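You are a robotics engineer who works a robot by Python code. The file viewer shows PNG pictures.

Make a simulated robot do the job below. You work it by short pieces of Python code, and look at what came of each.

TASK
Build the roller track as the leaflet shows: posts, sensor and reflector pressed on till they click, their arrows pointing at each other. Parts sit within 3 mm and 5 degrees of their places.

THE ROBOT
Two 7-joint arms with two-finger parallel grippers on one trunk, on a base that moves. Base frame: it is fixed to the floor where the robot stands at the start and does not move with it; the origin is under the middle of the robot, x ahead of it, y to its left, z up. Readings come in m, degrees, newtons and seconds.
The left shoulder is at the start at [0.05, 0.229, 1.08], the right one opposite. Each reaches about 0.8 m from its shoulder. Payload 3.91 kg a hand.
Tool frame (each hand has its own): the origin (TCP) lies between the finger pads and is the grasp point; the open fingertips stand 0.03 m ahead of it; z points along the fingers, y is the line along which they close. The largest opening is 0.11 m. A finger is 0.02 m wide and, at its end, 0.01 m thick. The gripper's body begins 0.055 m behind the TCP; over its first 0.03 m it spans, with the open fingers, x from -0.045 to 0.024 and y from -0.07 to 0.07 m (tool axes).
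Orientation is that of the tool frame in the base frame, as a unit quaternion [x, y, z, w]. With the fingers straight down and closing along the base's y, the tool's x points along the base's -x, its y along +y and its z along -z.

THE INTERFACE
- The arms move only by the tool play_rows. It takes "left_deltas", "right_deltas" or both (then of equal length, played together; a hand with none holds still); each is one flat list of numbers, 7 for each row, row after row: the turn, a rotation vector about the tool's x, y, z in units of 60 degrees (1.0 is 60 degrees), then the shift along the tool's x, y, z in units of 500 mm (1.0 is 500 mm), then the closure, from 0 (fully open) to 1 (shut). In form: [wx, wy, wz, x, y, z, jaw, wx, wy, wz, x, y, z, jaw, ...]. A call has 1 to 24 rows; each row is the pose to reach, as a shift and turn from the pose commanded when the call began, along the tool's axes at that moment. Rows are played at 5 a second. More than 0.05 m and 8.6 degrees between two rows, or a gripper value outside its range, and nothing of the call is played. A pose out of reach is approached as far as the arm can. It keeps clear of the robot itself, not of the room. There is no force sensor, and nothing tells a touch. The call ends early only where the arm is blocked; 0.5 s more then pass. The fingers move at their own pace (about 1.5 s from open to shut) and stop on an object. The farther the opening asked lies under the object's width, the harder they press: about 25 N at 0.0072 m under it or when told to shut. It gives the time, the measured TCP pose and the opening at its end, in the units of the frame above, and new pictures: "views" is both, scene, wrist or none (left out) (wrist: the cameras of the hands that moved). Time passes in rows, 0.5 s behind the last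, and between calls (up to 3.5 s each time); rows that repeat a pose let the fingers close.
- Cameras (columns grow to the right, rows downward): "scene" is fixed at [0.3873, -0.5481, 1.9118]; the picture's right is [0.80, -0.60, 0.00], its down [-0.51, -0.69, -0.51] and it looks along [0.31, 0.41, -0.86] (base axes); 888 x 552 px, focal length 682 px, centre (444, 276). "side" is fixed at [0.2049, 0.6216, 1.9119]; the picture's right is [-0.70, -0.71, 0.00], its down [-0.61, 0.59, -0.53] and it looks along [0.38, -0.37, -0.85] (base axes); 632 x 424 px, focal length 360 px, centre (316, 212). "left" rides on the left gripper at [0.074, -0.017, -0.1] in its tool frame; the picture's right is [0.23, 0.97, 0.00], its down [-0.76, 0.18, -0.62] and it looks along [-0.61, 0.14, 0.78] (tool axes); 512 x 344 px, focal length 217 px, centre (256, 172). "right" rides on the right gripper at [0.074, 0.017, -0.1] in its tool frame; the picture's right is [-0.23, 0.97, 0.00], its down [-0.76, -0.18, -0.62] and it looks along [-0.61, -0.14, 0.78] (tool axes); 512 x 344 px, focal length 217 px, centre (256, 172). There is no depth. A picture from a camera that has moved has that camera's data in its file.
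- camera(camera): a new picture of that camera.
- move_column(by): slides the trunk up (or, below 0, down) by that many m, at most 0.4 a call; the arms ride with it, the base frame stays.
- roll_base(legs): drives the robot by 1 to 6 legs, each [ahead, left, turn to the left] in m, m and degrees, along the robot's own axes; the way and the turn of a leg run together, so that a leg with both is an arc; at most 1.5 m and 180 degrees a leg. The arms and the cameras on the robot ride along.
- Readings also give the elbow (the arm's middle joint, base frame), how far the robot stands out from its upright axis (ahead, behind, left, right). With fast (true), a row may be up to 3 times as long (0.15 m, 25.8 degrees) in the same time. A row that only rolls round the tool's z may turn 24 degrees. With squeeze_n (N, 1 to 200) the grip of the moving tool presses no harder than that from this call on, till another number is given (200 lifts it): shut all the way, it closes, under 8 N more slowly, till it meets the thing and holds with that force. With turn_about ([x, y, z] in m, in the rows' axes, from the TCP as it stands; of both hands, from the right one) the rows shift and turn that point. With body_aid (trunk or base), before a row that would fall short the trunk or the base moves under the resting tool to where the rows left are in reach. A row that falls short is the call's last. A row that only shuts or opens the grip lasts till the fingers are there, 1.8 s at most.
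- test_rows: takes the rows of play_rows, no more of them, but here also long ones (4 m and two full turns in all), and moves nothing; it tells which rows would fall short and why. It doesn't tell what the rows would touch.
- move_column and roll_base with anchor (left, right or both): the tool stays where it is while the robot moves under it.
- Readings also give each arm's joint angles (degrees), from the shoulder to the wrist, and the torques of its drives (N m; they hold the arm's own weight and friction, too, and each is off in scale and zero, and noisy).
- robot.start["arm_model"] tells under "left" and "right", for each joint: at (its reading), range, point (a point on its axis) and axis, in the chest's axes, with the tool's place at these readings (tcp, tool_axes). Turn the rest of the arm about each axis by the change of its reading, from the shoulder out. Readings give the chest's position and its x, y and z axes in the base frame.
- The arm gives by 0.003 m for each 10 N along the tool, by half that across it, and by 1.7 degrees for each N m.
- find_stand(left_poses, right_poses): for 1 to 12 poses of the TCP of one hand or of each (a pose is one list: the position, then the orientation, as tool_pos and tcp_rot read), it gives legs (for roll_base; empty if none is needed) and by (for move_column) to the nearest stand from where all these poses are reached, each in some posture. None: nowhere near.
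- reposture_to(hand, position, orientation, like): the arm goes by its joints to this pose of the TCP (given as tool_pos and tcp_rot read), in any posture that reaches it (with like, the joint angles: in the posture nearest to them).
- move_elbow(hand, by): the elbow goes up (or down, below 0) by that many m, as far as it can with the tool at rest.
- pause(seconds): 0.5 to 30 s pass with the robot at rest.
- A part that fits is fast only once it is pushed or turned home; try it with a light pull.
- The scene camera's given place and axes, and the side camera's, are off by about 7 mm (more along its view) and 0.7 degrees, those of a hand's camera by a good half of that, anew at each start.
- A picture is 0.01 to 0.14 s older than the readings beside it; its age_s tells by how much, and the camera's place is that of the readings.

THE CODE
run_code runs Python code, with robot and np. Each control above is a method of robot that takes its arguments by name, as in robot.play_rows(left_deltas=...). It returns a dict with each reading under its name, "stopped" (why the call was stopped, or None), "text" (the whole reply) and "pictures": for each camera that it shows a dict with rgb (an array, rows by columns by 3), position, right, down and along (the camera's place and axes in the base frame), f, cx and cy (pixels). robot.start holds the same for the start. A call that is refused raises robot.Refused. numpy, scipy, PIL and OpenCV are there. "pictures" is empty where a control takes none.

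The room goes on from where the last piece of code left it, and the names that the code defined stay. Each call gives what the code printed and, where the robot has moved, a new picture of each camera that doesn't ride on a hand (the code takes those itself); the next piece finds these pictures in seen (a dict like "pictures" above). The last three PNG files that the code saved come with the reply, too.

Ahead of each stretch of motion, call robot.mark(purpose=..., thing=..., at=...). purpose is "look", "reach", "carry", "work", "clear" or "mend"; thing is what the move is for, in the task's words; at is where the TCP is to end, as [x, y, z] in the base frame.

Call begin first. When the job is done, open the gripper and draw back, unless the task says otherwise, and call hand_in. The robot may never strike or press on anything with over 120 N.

Request:
begin()

```text
The code runs in /workdir/runs/start0.
clock: 0.0
left_tool_pos: [0.3114, 0.1652, 1.1345]
left_tcp_rot: [0.0, 1.0, 0.0, 0.0]
left_width: 0.1102
left_joint angles: [114.6, 43.2, -67.9, 114.5, 125.6, -115.2, 83.3]
left_joint torques: [9.87, -1.39, 3.85, -1.67, 0.18, -0.01, -0.08]
left_elbow: [0.262, 0.4309, 1.1851]
right_tool_pos: [0.3708, -0.1902, 1.1427]
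right_tcp_rot: [0.0, 1.0, 0.001, 0.001]
right_width: 0.1102
right_joint angles: [118.2, 44.3, -77.1, 103.4, -60.3, 115.2, -111.8]
right_joint torques: [10.03, -1.98, 4.95, -2.09, 0.1, 0.06, 0.0]
right_elbow: [0.2555, -0.4304, 1.1962]
trunk travel left (down, up): [-0.3, 0.203]
robot x, y, heading: [0.0034, 0.0025, -0.2]
stands out: [0.416, 0.295, 0.495, 0.498]
chest position: [0.0005, -0.0004, 1.0803]
chest axes: [[1.0, 0.0, 0.0], [0.0, 1.0, 0.0], [0.0, 0.0, 1.0]]
at 0 s; pictures: scene, side
```

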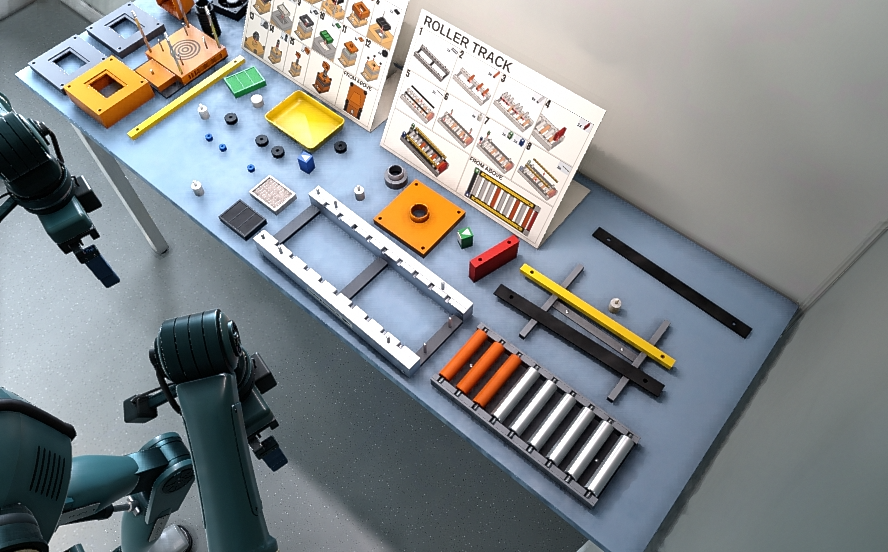

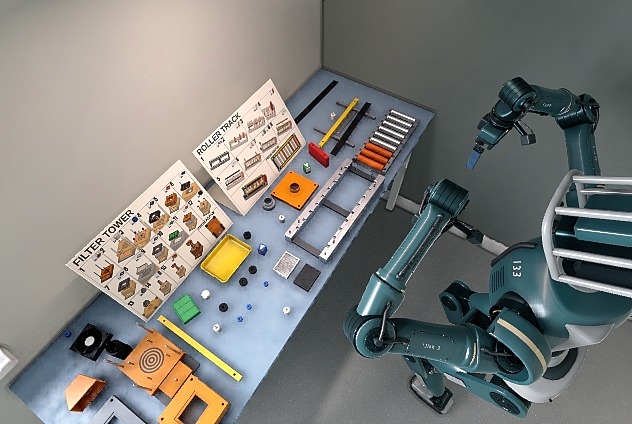

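```python
from PIL import Image
import cv2
print(robot.start.keys())
print(robot.start['text'])
P=robot.start['pictures']
for k,v in P.items():
    print(k,{a:b for a,b in v.items() if a!='rgb'})
def crop(img,x0,y0,x1,y1,s,name):
    im=Image.fromarray(img[y0:y1,x0:x1]).resize((int((x1-x0)*s),int((y1-y0)*s)),Image.BICUBIC); im.save(name)
crop(P['scene']['rgb'],370,0,620,260,5,'a.png')
print(robot.start['arm_model'])
import os; print(os.getcwd())
```

```text
dict_keys(['stopped', 'text', 'clock', 'left_tool_pos', 'left_tcp_rot', 'left_width', 'left_joint angles', 'left_joint torques', 'left_elbow', 'right_tool_pos', 'right_tcp_rot', 'right_width', 'right_joint angles', 'right_joint torques', 'right_elbow', 'trunk travel left (down, up)', 'robot x, y, heading', 'stands out', 'chest position', 'chest axes', 'pictures', 'arm_model'])
clock: 0.0
left_tool_pos: [0.3114, 0.1652, 1.1345]
left_tcp_rot: [0.0, 1.0, 0.0, 0.0]
left_width: 0.1102
left_joint angles: [114.6, 43.2, -67.9, 114.5, 125.6, -115.2, 83.3]
left_joint torques: [9.87, -1.39, 3.85, -1.67, 0.18, -0.01, -0.08]
left_elbow: [0.262, 0.4309, 1.1851]
right_tool_pos: [0.3708, -0.1902, 1.1427]
right_tcp_rot: [0.0, 1.0, 0.001, 0.001]
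right_width: 0.1102
right_joint angles: [118.2, 44.3, -77.1, 103.4, -60.3, 115.2, -111.8]
right_joint torques: [10.03, -1.98, 4.95, -2.09, 0.1, 0.06, 0.0]
right_elbow: [0.2555, -0.4304, 1.1962]
trunk travel left (down, up): [-0.3, 0.203]
robot x, y, heading: [0.0034, 0.0025, -0.2]
stands out: [0.416, 0.295, 0.495, 0.498]
chest position: [0.0005, -0.0004, 1.0803]
chest axes: [[1.0, 0.0, 0.0], [0.0, 1.0, 0.0], [0.0, 0.0, 1.0]]
scene {'position': array([ 0.3873, -0.5481,  1.9118]), 'right': array([ 0.803, -0.596,  0.   ]), 'down': array([-0.511 , -0.6885, -0.5146]), 'along': array([ 0.3067,  0.4132, -0.8574]), 'f': 682.1, 'cx': 444.0, 'cy': 276.0, 'age_s': 0.038}
right {'position': array([ 0.2973, -0.1723,  1.2416]), 'right': array([ 2.251e-01,  9.744e-01, -1.000e-04]), 'down': array([ 0.7609, -0.1758,  0.6245]), 'along': array([ 0.6085, -0.1406, -0.7809]), 'f': 216.8, 'cx': 256.0, 'cy': 172.0, 'age_s': 0.036}
left {'position': array([0.238 , 0.1464, 1.2343]), 'right': array([-0.2291,  0.9734, -0.0017]), 'down': array([0.7608, 0.1802, 0.6235]), 'along': array([ 0.6072,  0.1415, -0.7819]), 'f': 216.8, 'cx': 256.0, 'cy': 172.0, 'age_s': 0.036}
side {'position': array([0.2049, 0.6216, 1.9119]), 'right': array([-0.6993, -0.7148,  0.    ]), 'down': array([-0.6073,  0.5941, -0.5274]), 'along': array([ 0.377 , -0.3688, -0.8496]), 'f': 359.9, 'cx': 316.0, 'cy': 212.0, 'age_s': 0.019}
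{'left': {'at': [114.59, 43.16, -67.9, 114.48, 125.65, -115.17, 83.25], 'range': [[-66.0, 170.0], [-23.0, 147.0], [-147.0, 147.0], [2.0, 144.0], [-164.0, 164.0], [-115.0, 115.0], [-172.0, 172.0]], 'point': [[0.05, 0.1646, 0.0], [0.05, 0.229, 0.0], [0.1117, 0.2926, 0.0282], [0.264, 0.4275, 0.1062], [0.2899, 0.3481, 0.1576], [0.3117, 0.1648, 0.2444], [0.3117, 0.1648, 0.1894]], 'axis': [[0.0, -1.0, 0.0], [-0.4161, 0.0, 0.9093], [-0.6634, -0.684, -0.3035], [0.6195, -0.2745, -0.7354], [-0.1071, 0.8986, -0.4256], [-0.993, -0.1183, 0.0001], [0.0001, 0.0003, 1.0]], 'slides': [False, False, False, False, False, False, False], 'tcp': [0.3117, 0.1647, 0.0544], 'tool_axes': [[-1.0, -0.0008, 0.0001], [-0.0008, 1.0, -0.0003], [-0.0001, -0.0003, -1.0]]}, 'right': {'at': [118.16, 44.32, -77.12, 103.38, -60.3, 115.16, -111.79], 'range': [[-66.0, 170.0], [-23.0, 147.0], [-147.0, 147.0], [2.0, 144.0], [-164.0, 164.0], [-115.0, 115.0], [-172.0, 172.0]], 'point': [[0.05, -0.1646, 0.0], [0.05, -0.229, 0.0], [0.1087, -0.294, 0.0314], [0.2554, -0.4316, 0.1151], [0.3022, -0.3613, 0.1649], [0.3707, -0.1899, 0.2518], [0.3708, -0.1899, 0.1968]], 'axis': [[0.0, -1.0, 0.0], [0.472, 0.0, -0.8816], [0.6308, -0.6986, 0.3377], [-0.5974, -0.1595, 0.7859], [0.3358, 0.8402, 0.4258], [-0.9286, 0.3712, -0.0001], [0.0003, 0.0006, -1.0]], 'slides': [False, False, False, False, False, False, False], 'tcp': [0.3708, -0.1898, 0.0618], 'tool_axes': [[-1.0, -0.0001, -0.0003], [-0.0001, 1.0, 0.0006], [0.0003, 0.0006, -1.0]]}}
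/workdir/runs/start0
at 0 s; pictures: a.png
```

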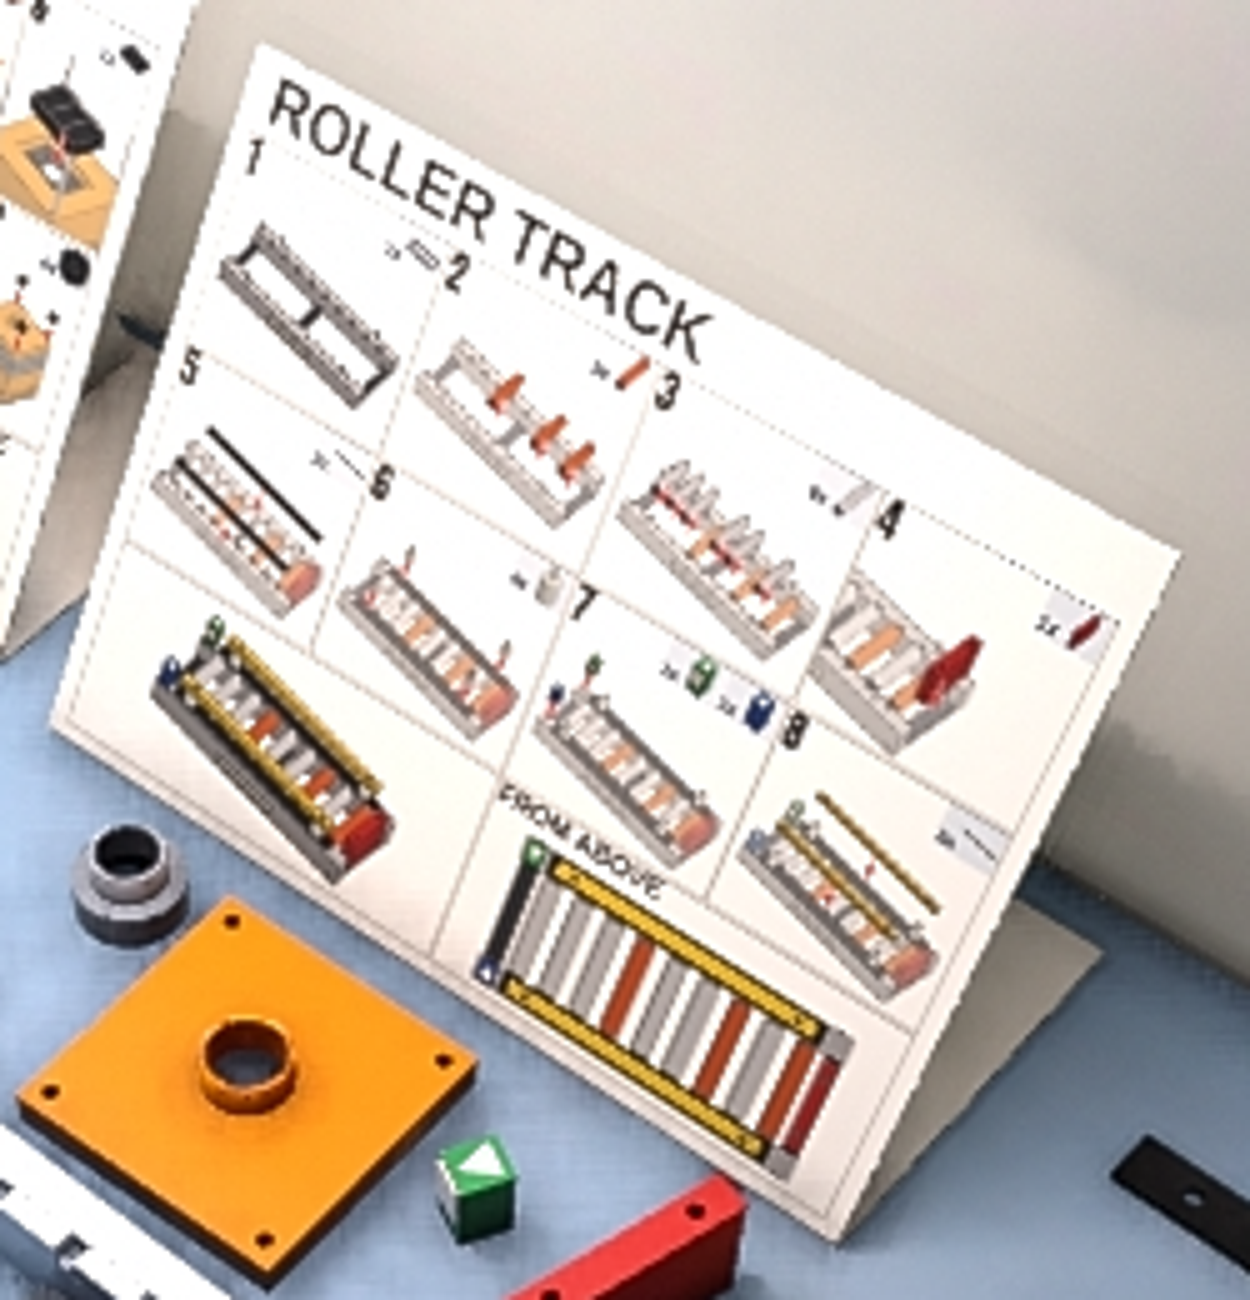

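```python
crop(P['scene']['rgb'],170,100,500,400,4,'a.png')
crop(P['scene']['rgb'],410,200,770,530,4,'b.png')
im=np.concatenate([P['left']['rgb'],P['right']['rgb']],0)
Image.fromarray(im).resize((1024,1376),Image.BICUBIC).save('c.png')
```

```text
at 0 s; pictures: a.png, b.png, c.png
```

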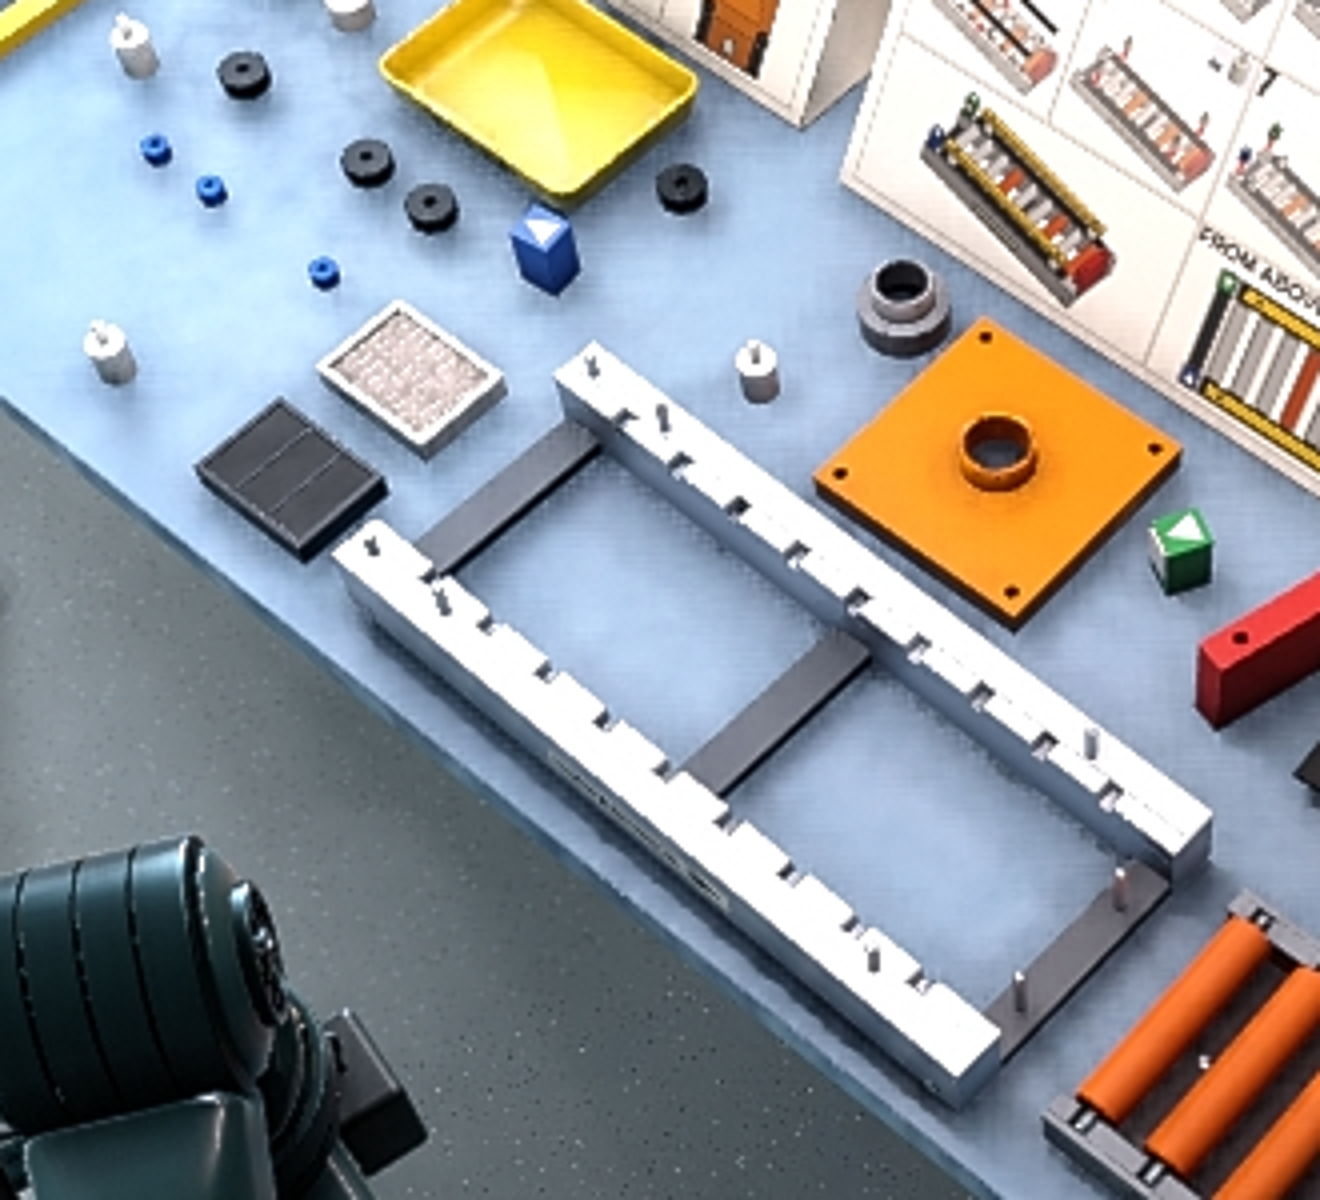

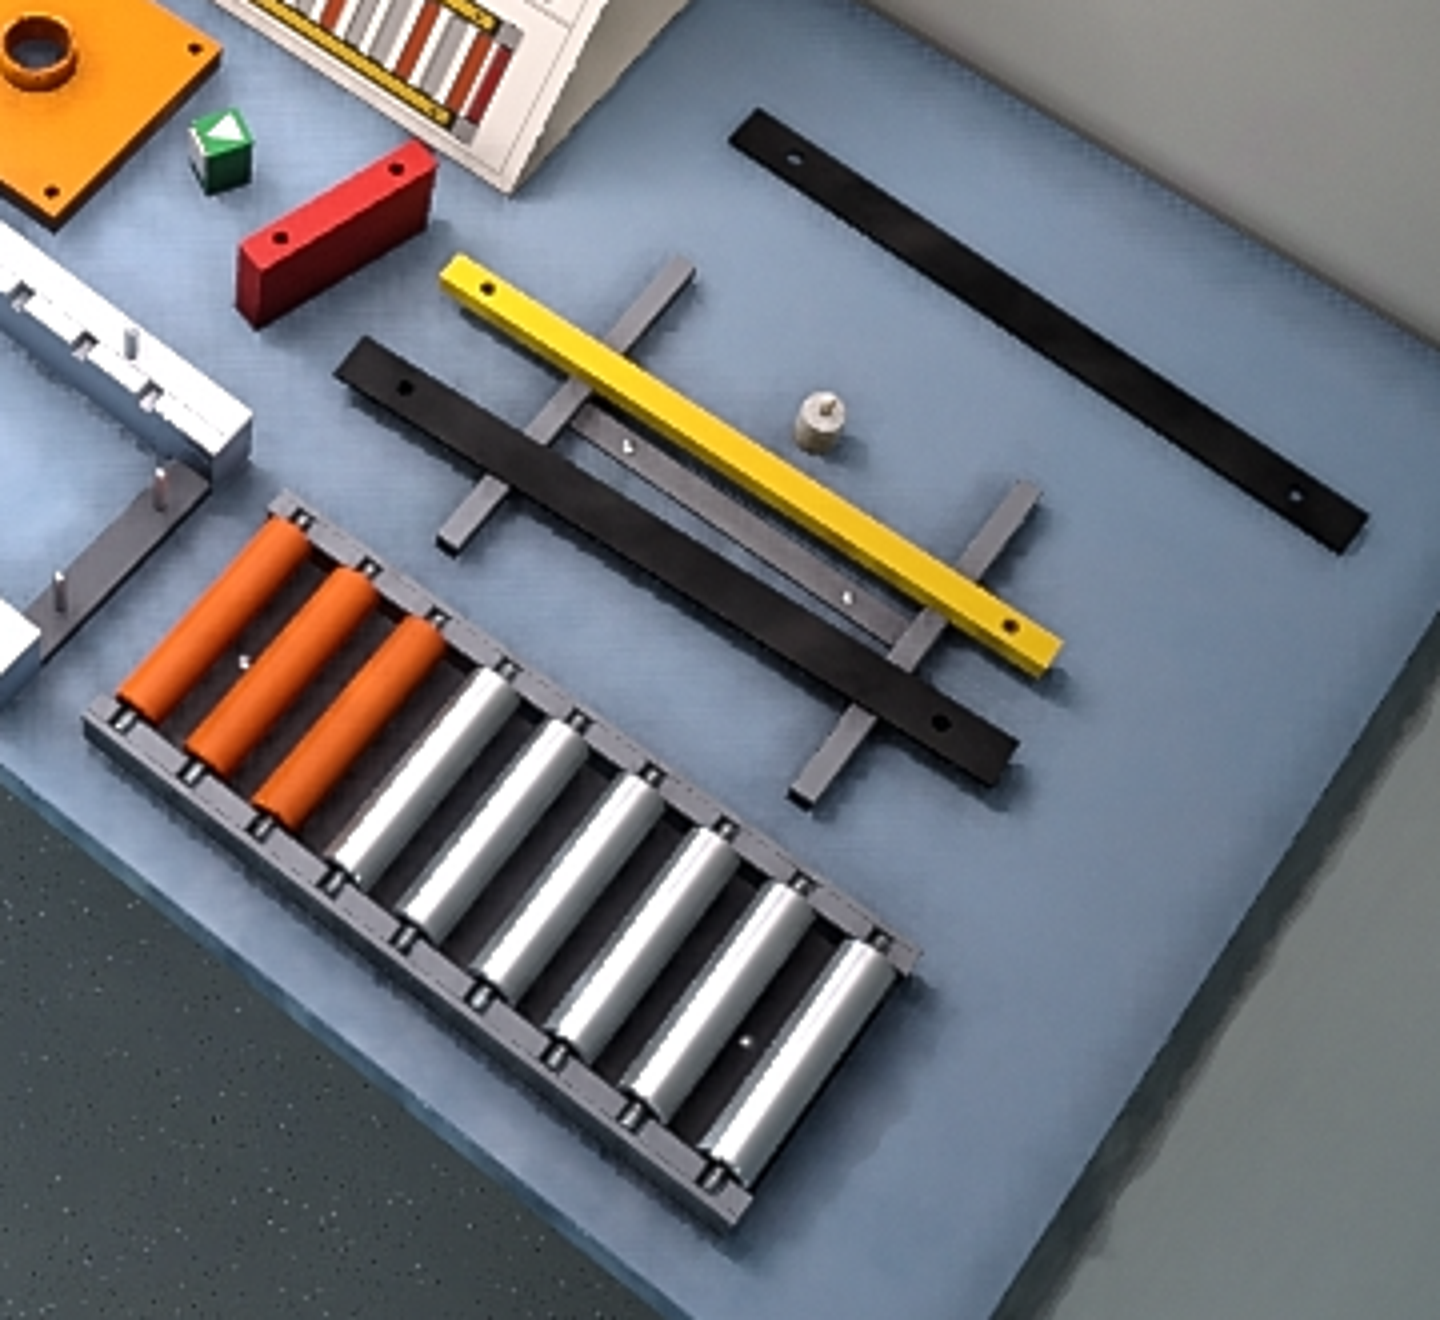

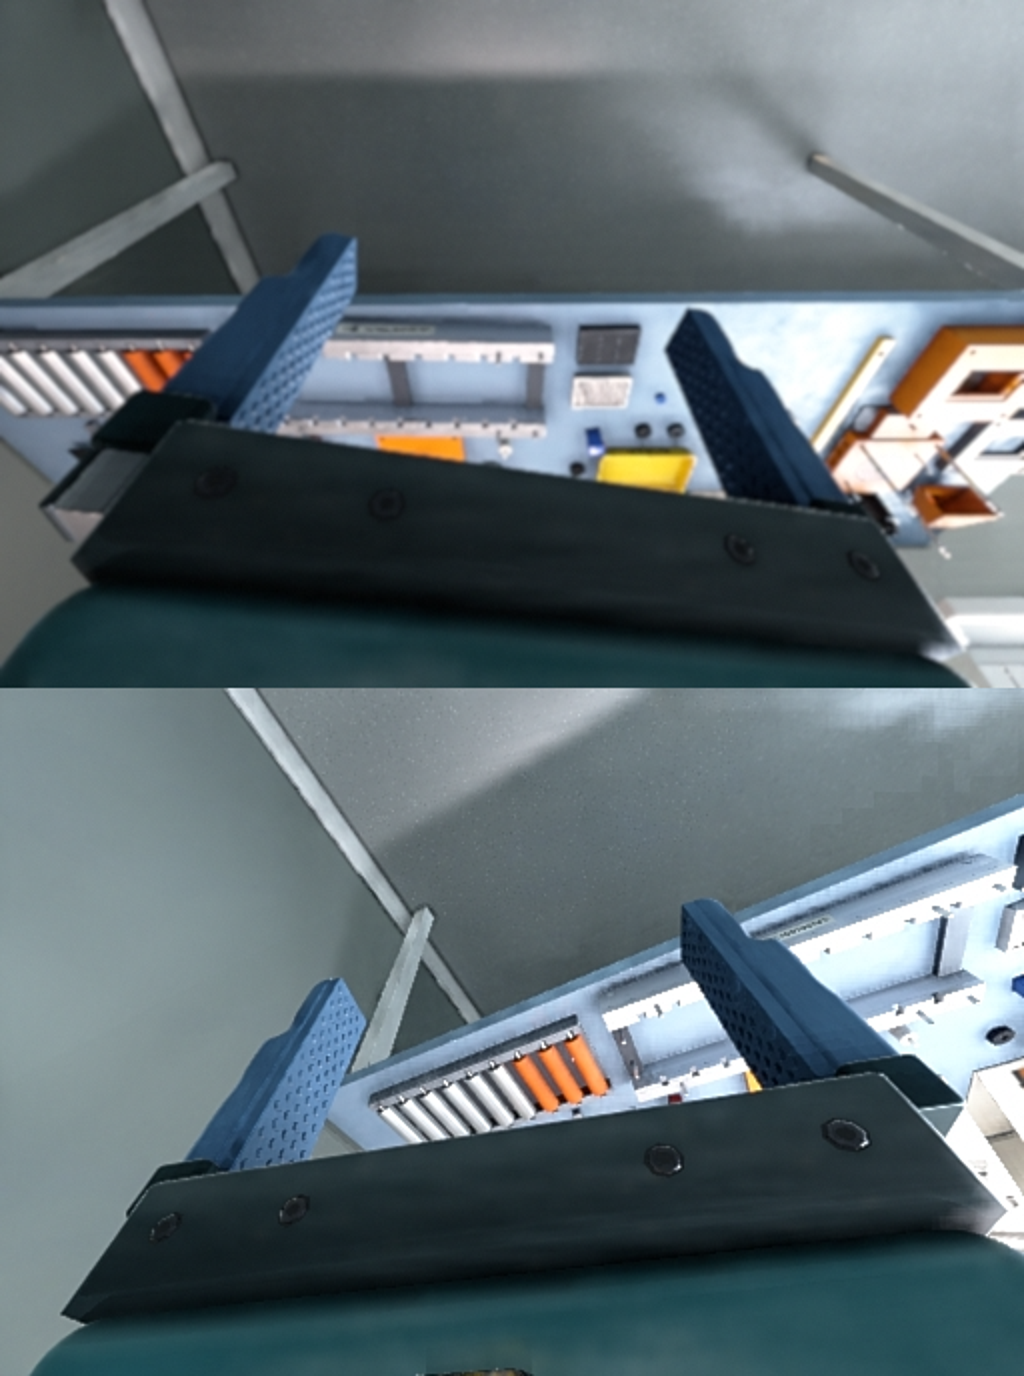

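```python
def grab(cam,n=1):
    ims=[]
    for i in range(n):
        r=robot.camera(camera=cam); p=r['pictures'][cam]; ims.append(p['rgb'].astype(np.float32))
    p=dict(p); p['rgb']=np.clip(np.mean(ims,0),0,255).astype(np.uint8); p['stack']=ims
    return p
S0=grab('scene',6); D0=grab('side',6)
print(np.std(S0['stack'],0).mean(), np.std(D0['stack'],0).mean())
r=robot.camera(camera='scene'); print(r['text'])
src=np.float32([[370+259/5,43/5],[370+1181/5,553/5],[370+835/5,1246/5],[370+50/5,722/5]])-0.5
W,H=1600,1200
M=cv2.getPerspectiveTransform(src,np.float32([[0,0],[W,0],[W,H],[0,H]]))
im=cv2.warpPerspective(S0['rgb'],M,(W,H),flags=cv2.INTER_CUBIC)
Image.fromarray(im).save('a.png')
crop(D0['rgb'],50,50,450,424,3.5,'b.png')
```

```text
0.7418337 0.7129182
taken
at 0 s; pictures: a.png, b.png
```

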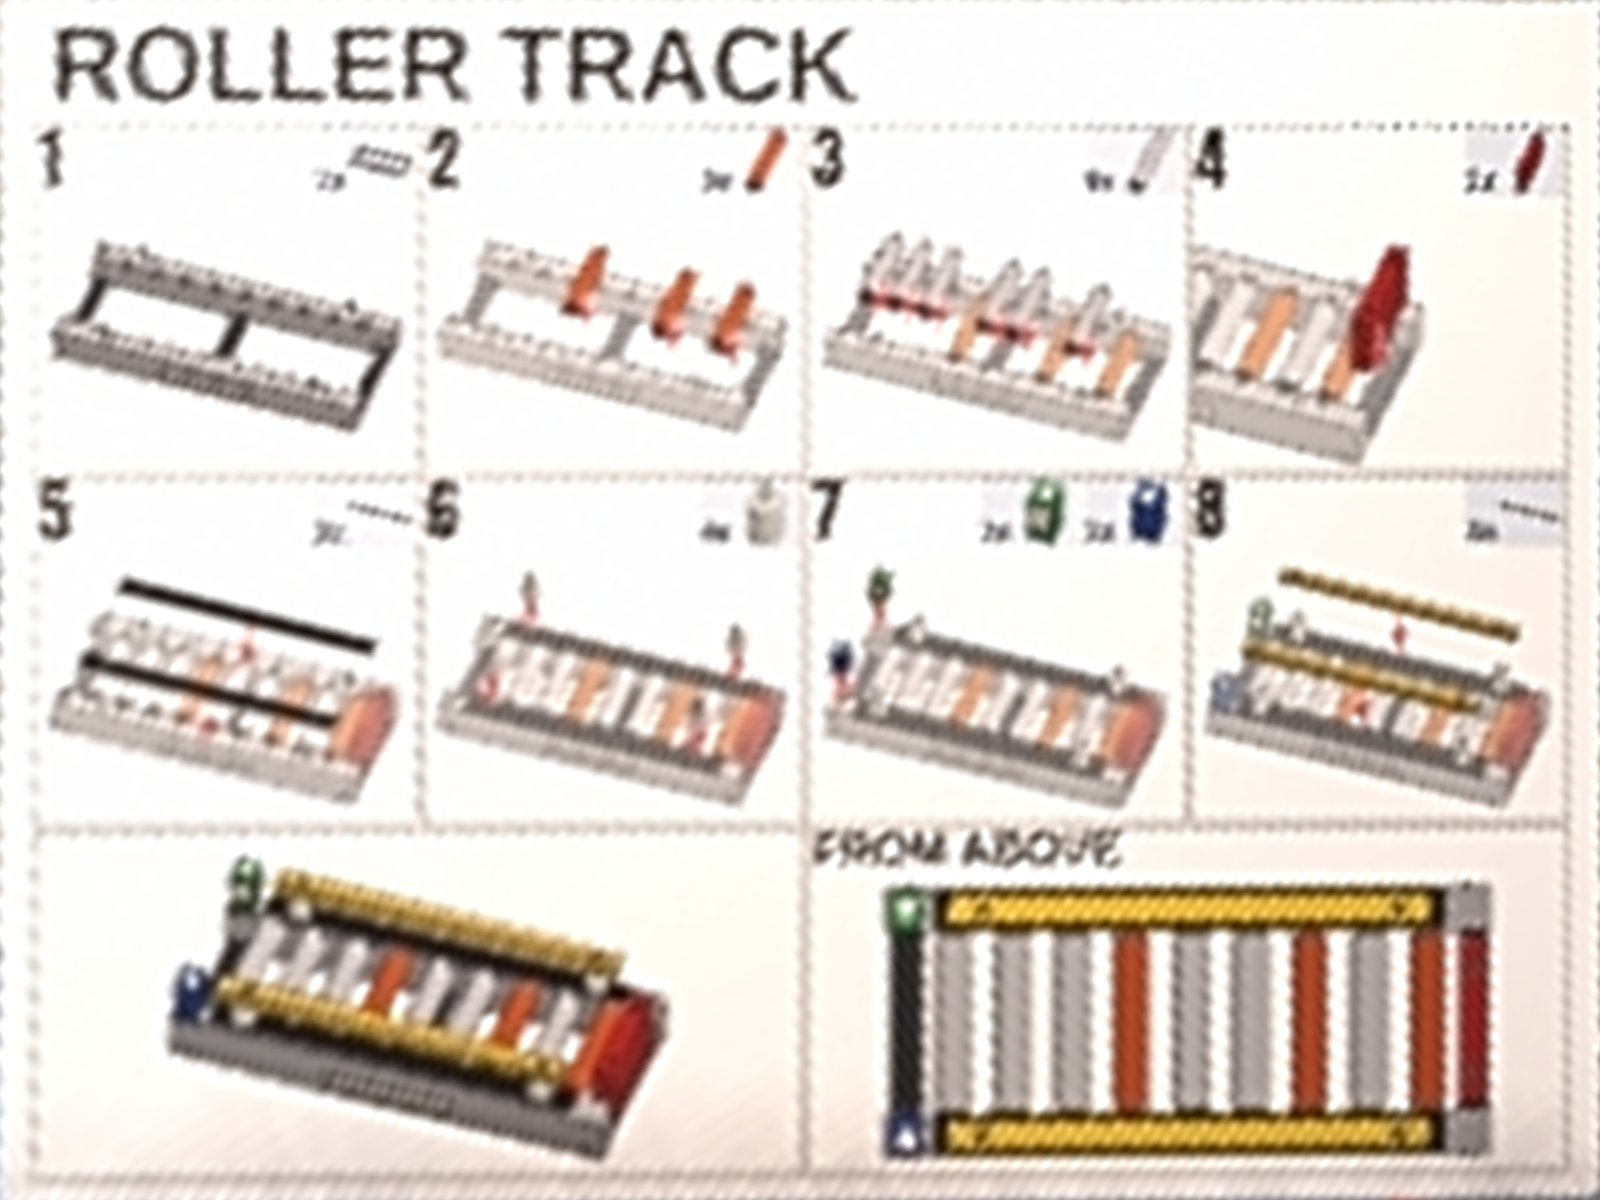

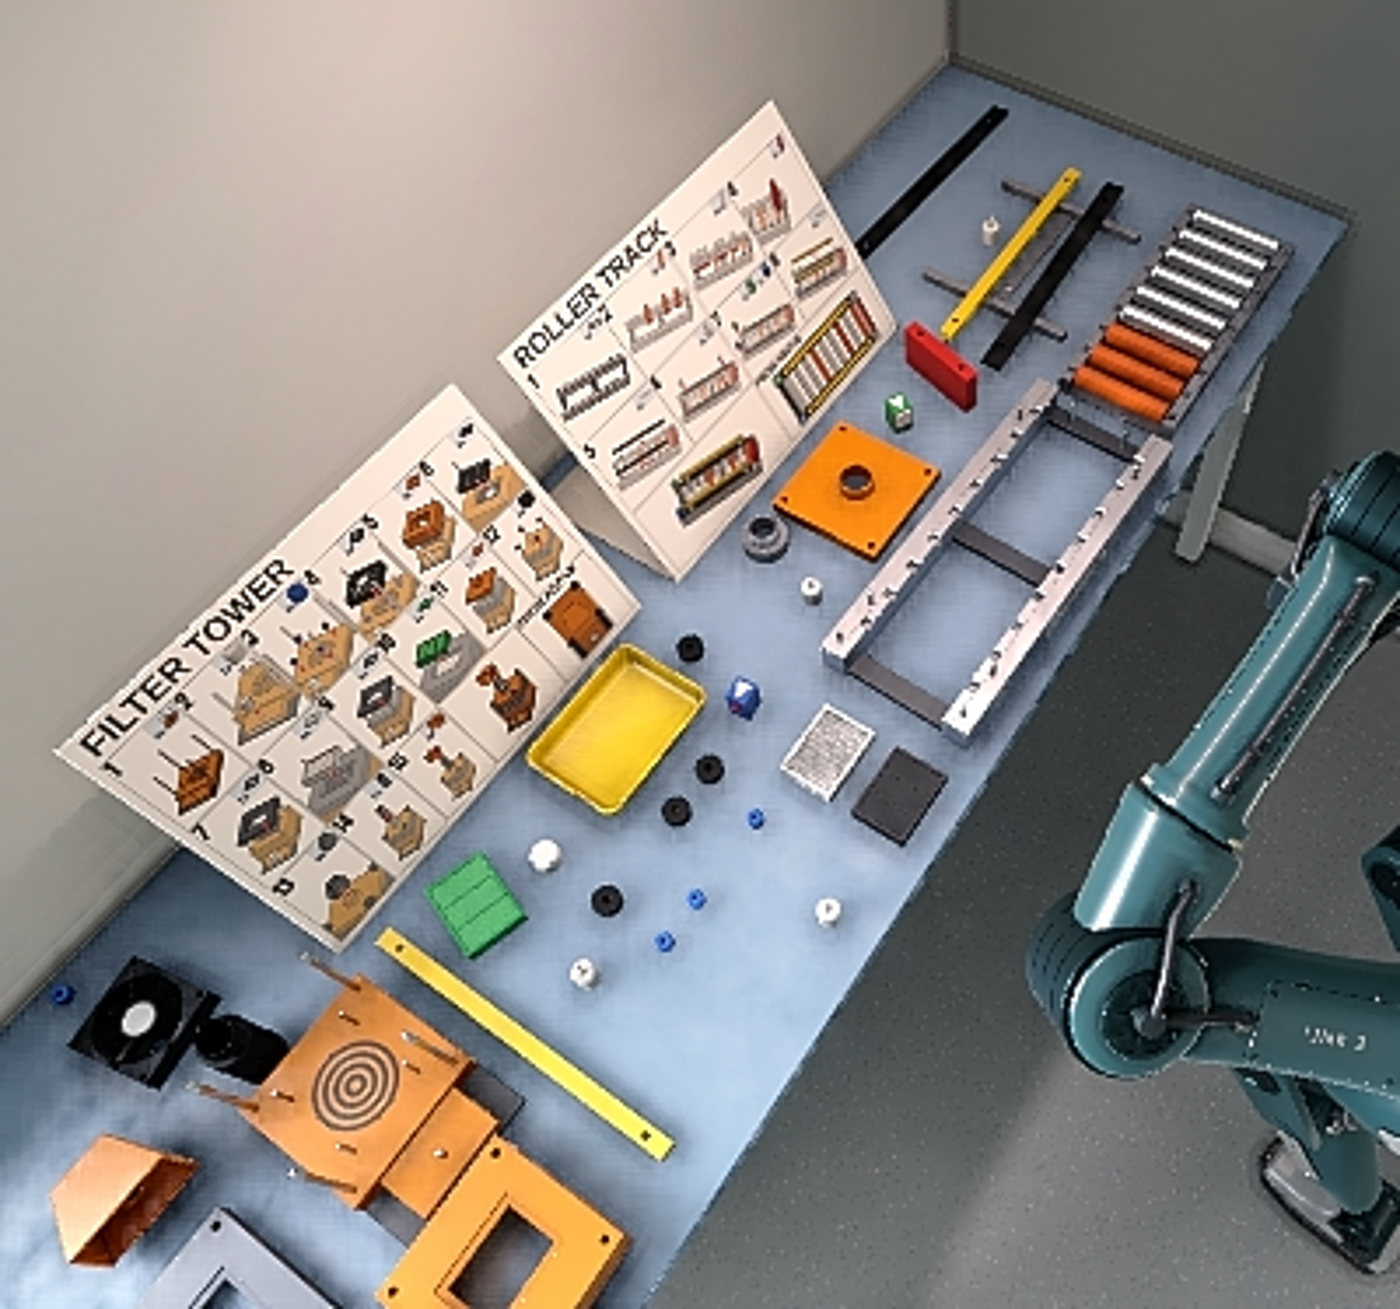

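```python
from scipy.spatial.transform import Rotation as Rot
from scipy.optimize import least_squares
def ray(c,u,v):
    d=np.array(c['along'])+np.array(c['right'])*(u-c['cx'])/c['f']+np.array(c['down'])*(v-c['cy'])/c['f']
    return np.array(c['position']),d/np.linalg.norm(d)
def proj(c,X):
    X=np.asarray(X,float)-c['position']
    z=X@c['along']
    return np.stack([c['cx']+c['f']*(X@c['right'])/z, c['cy']+c['f']*(X@c['down'])/z],-1)
def onz(c,u,v,z):
    o,d=ray(c,u,v); return o+d*(z-o[2])/d[2]
def tri(obs):
    A=np.zeros((3,3));b=np.zeros(3)
    for c,u,v in obs:
        o,d=ray(c,u,v); Mx=np.eye(3)-np.outer(d,d); A+=Mx; b+=Mx@o
    X=np.linalg.solve(A,b)
    return X,[np.round(proj(c,X)-[u,v],1).tolist() for c,u,v in obs]
np.set_printoptions(precision=4,suppress=True,linewidth=160)
a=lambda x,y:(170+x/4,100+y/4)
b=lambda x,y:(410+x/4,200+y/4)
d=lambda x,y:(50+x/3.5,50+y/3.5)
pairs={'orange hole1':(a(839,472),d(871,546)),'orange hole2':(a(986,337),d(783,499)),'orange h3':(a(1155,449),d(842,430)),'orange h4':(a(1011,592),d(931,472)),
'yel hole a':(b(487,288),d(955,321)),'yel hole b':(b(1010,625),d(1069,178)),'red h1':(b(280,237),d(963,369)),'red h2':(b(396,169),d(917,335)),
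'black washer':(a(682,184),d(691,647)),'bw2':(a(432,203),d(709,769)),'bw3':(a(367,158),d(677,811)),'bw4':(a(244,71),d(607,901)),
'blue1':(a(323,268),d(756,818)),'tablecorner':((798,304),d(950,60)),'leaflet bl':((370+50/5,722/5),d(677,582)),'leaflet tl':((370+259/5,43/5),d(498,356)),'leaflet tr':((370+1181/5,553/5),d(771,100)),
'frame far-left corner':(a(594,341),d(822,650)),'frame nearleft':(a(333,548),d(965,738)),'frame near right':(a(958,1078),d(1173,443)),'frame far right':(b(251,412),d(1036,380))}
for k,(p,q) in pairs.items():
    X,e=tri([(S0,*p),(D0,*q)]); print(k,X,e)
```

```text
orange hole1 [0.7589 0.1685 0.8066] [[-0.4, 0.5], [-0.2, -0.2]]
orange hole2 [0.8679 0.1949 0.8062] [[-0.2, 0.2], [-0.1, -0.1]]
orange h3 [0.8942 0.0866 0.8053] [[-0.4, 0.5], [-0.2, -0.2]]
orange h4 [0.7839 0.0579 0.8085] [[-0.9, 1.0], [-0.5, -0.5]]
yel hole a [ 0.9158 -0.1113  0.8146] [[-0.6, 0.7], [-0.3, -0.3]]
yel hole b [ 0.983  -0.3808  0.8212] [[-0.9, 1.1], [-0.4, -0.4]]
red h1 [ 0.8402 -0.0464  0.8464] [[-1.0, 1.2], [-0.6, -0.5]]
red h2 [ 0.9114 -0.0467  0.8429] [[-0.2, 0.3], [-0.1, -0.1]]
black washer [0.7977 0.3772 0.8044] [[-0.3, 0.4], [-0.2, -0.2]]
bw2 [0.6843 0.4465 0.8029] [[-0.3, 0.4], [-0.3, -0.2]]
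bw3 [0.6718 0.4942 0.8042] [[-0.3, 0.3], [-0.2, -0.2]]
bw4 [0.6487 0.591  0.804 ] [[-0.2, 0.2], [-0.1, -0.1]]
blue1 [0.6175 0.4455 0.7986] [[-0.3, 0.3], [-0.2, -0.2]]
tablecorner [ 1.2684 -0.4533  0.8059] [[-0.9, 1.1], [-0.3, -0.4]]
leaflet bl [0.8722 0.3378 0.7955] [[-0.2, 0.3], [-0.2, -0.2]]
leaflet tl [1.0159 0.3707 1.0539] [[-0.1, 0.2], [-0.1, -0.1]]
leaflet tr [ 1.1153 -0.0341  1.0518] [[-0.4, 0.6], [-0.2, -0.3]]
frame far-left corner [0.6953 0.2938 0.829 ] [[-1.1, 1.3], [-0.7, -0.7]]
frame nearleft [0.5308 0.2606 0.8297] [[-0.8, 0.7], [-0.5, -0.4]]
frame near right [ 0.6147 -0.1424  0.8326] [[-0.2, 0.3], [-0.1, -0.1]]
frame far right [ 0.7806 -0.1036  0.8294] [[-0.6, 0.7], [-0.3, -0.3]]
at 0 s; pictures: none, as the robot has not moved
```

```python
def ortho(c,z,x0,x1,y0,y1,res=0.001,grid=0.05,ang=0,org=(0,0)):
    # picture: up = +x', left = +y'
    xs=np.arange(x1,x0,-res); ys=np.arange(y1,y0,-res)
    YY,XX=np.meshgrid(ys,xs)
    ca,sa=np.cos(np.radians(ang)),np.sin(np.radians(ang))
    Pn=np.stack([org[0]+ca*XX-sa*YY,org[1]+sa*XX+ca*YY,np.full_like(XX,z)],-1)
    uv=proj(c,Pn).astype(np.float32)-0.5
    im=cv2.remap(c['rgb'],uv[...,0],uv[...,1],cv2.INTER_CUBIC)
    if grid:
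        ov=im.copy()
        for gx in np.arange(np.ceil(x0/grid)*grid,x1,grid):
            r_=int(round((x1-gx)/res)); cv2.line(ov,(0,r_),(im.shape[1],r_),(255,0,255),1)
        for gy in np.arange(np.ceil(y0/grid)*grid,y1,grid):
            c_=int(round((y1-gy)/res)); cv2.line(ov,(c_,0),(c_,im.shape[0]),(255,0,255),1)
        im=cv2.addWeighted(ov,0.35,im,0.65,0)
        for gx in np.arange(np.ceil(x0/grid)*grid,x1,grid):
            r_=int(round((x1-gx)/res)); cv2.putText(im,'%.2f'%gx,(2,r_-2),0,0.45,(255,255,0),1)
        for gy in np.arange(np.ceil(y0/grid)*grid,y1,grid):
            c_=int(round((y1-gy)/res)); cv2.putText(im,'%.2f'%gy,(c_+2,12),0,0.4,(255,255,0),1)
    return im
Image.fromarray(ortho(S0,0.80,0.35,1.35,-0.7,1.0,0.001,0.1)).save('a.png')
Image.fromarray(ortho(D0,0.80,0.35,1.35,-0.7,1.0,0.001,0.1)).save('b.png')
```

```text
at 0 s; pictures: a.png, b.png
```

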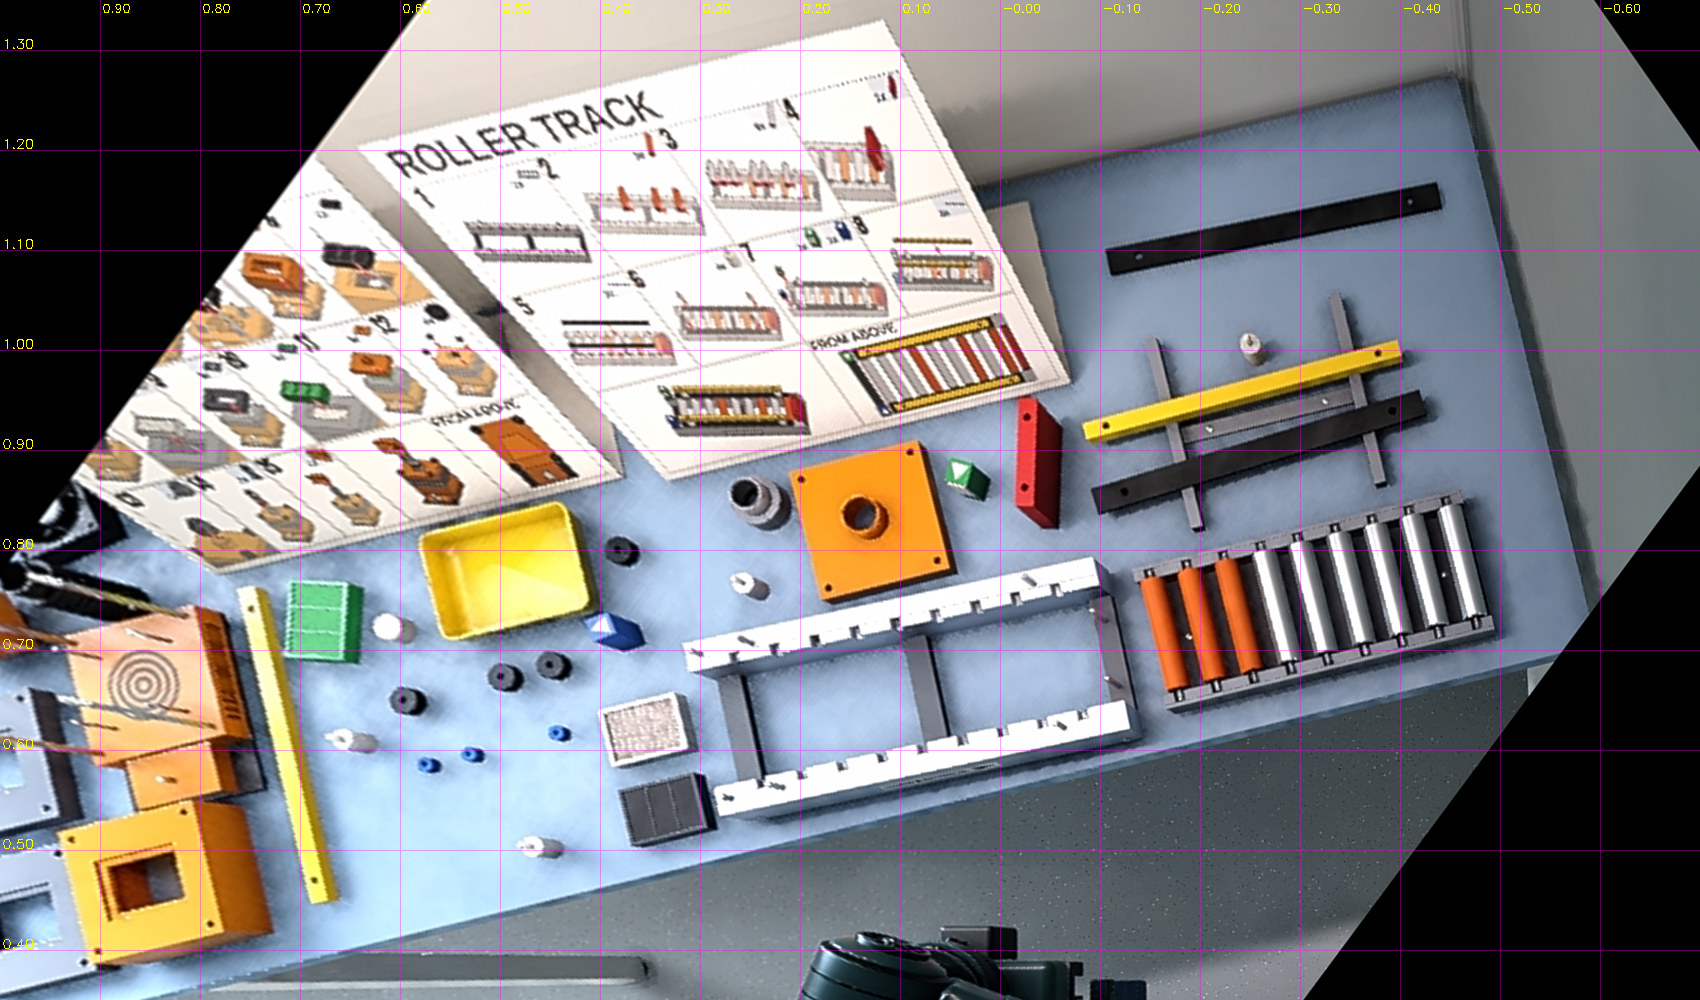

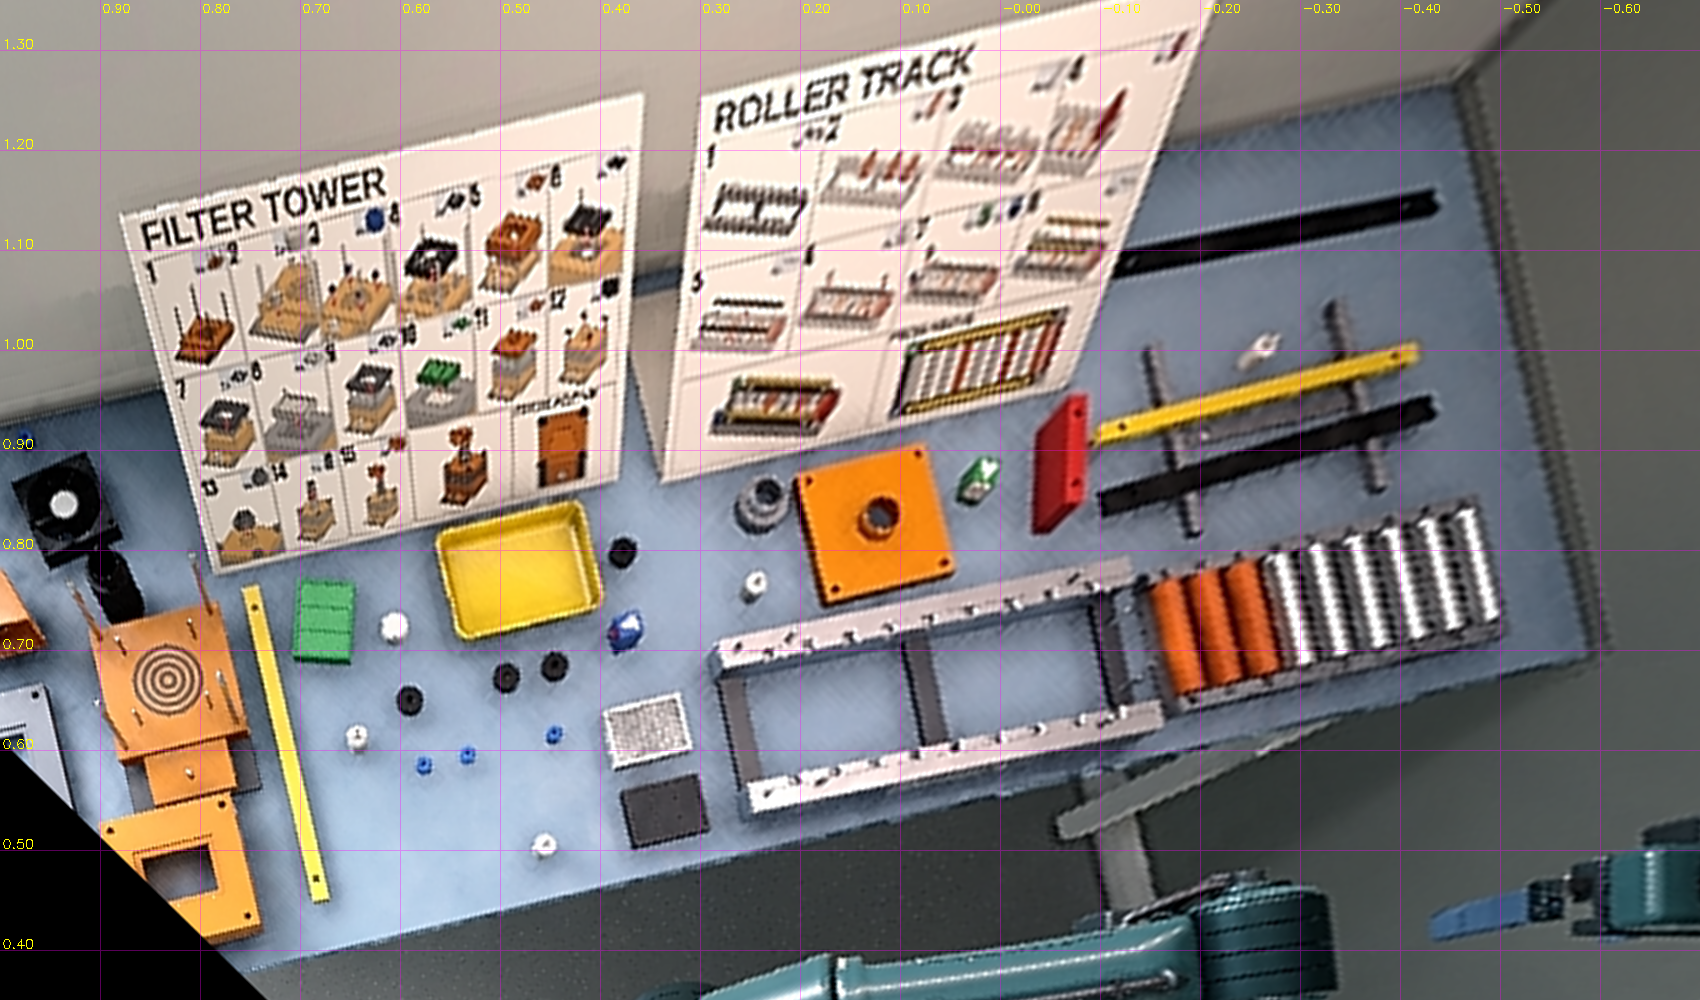

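```python
crop(S0['rgb'],0,280,330,552,4,'a.png')
crop(D0['rgb'],340,60,632,424,4,'b.png')
```

```text
at 0 s; pictures: a.png, b.png
```

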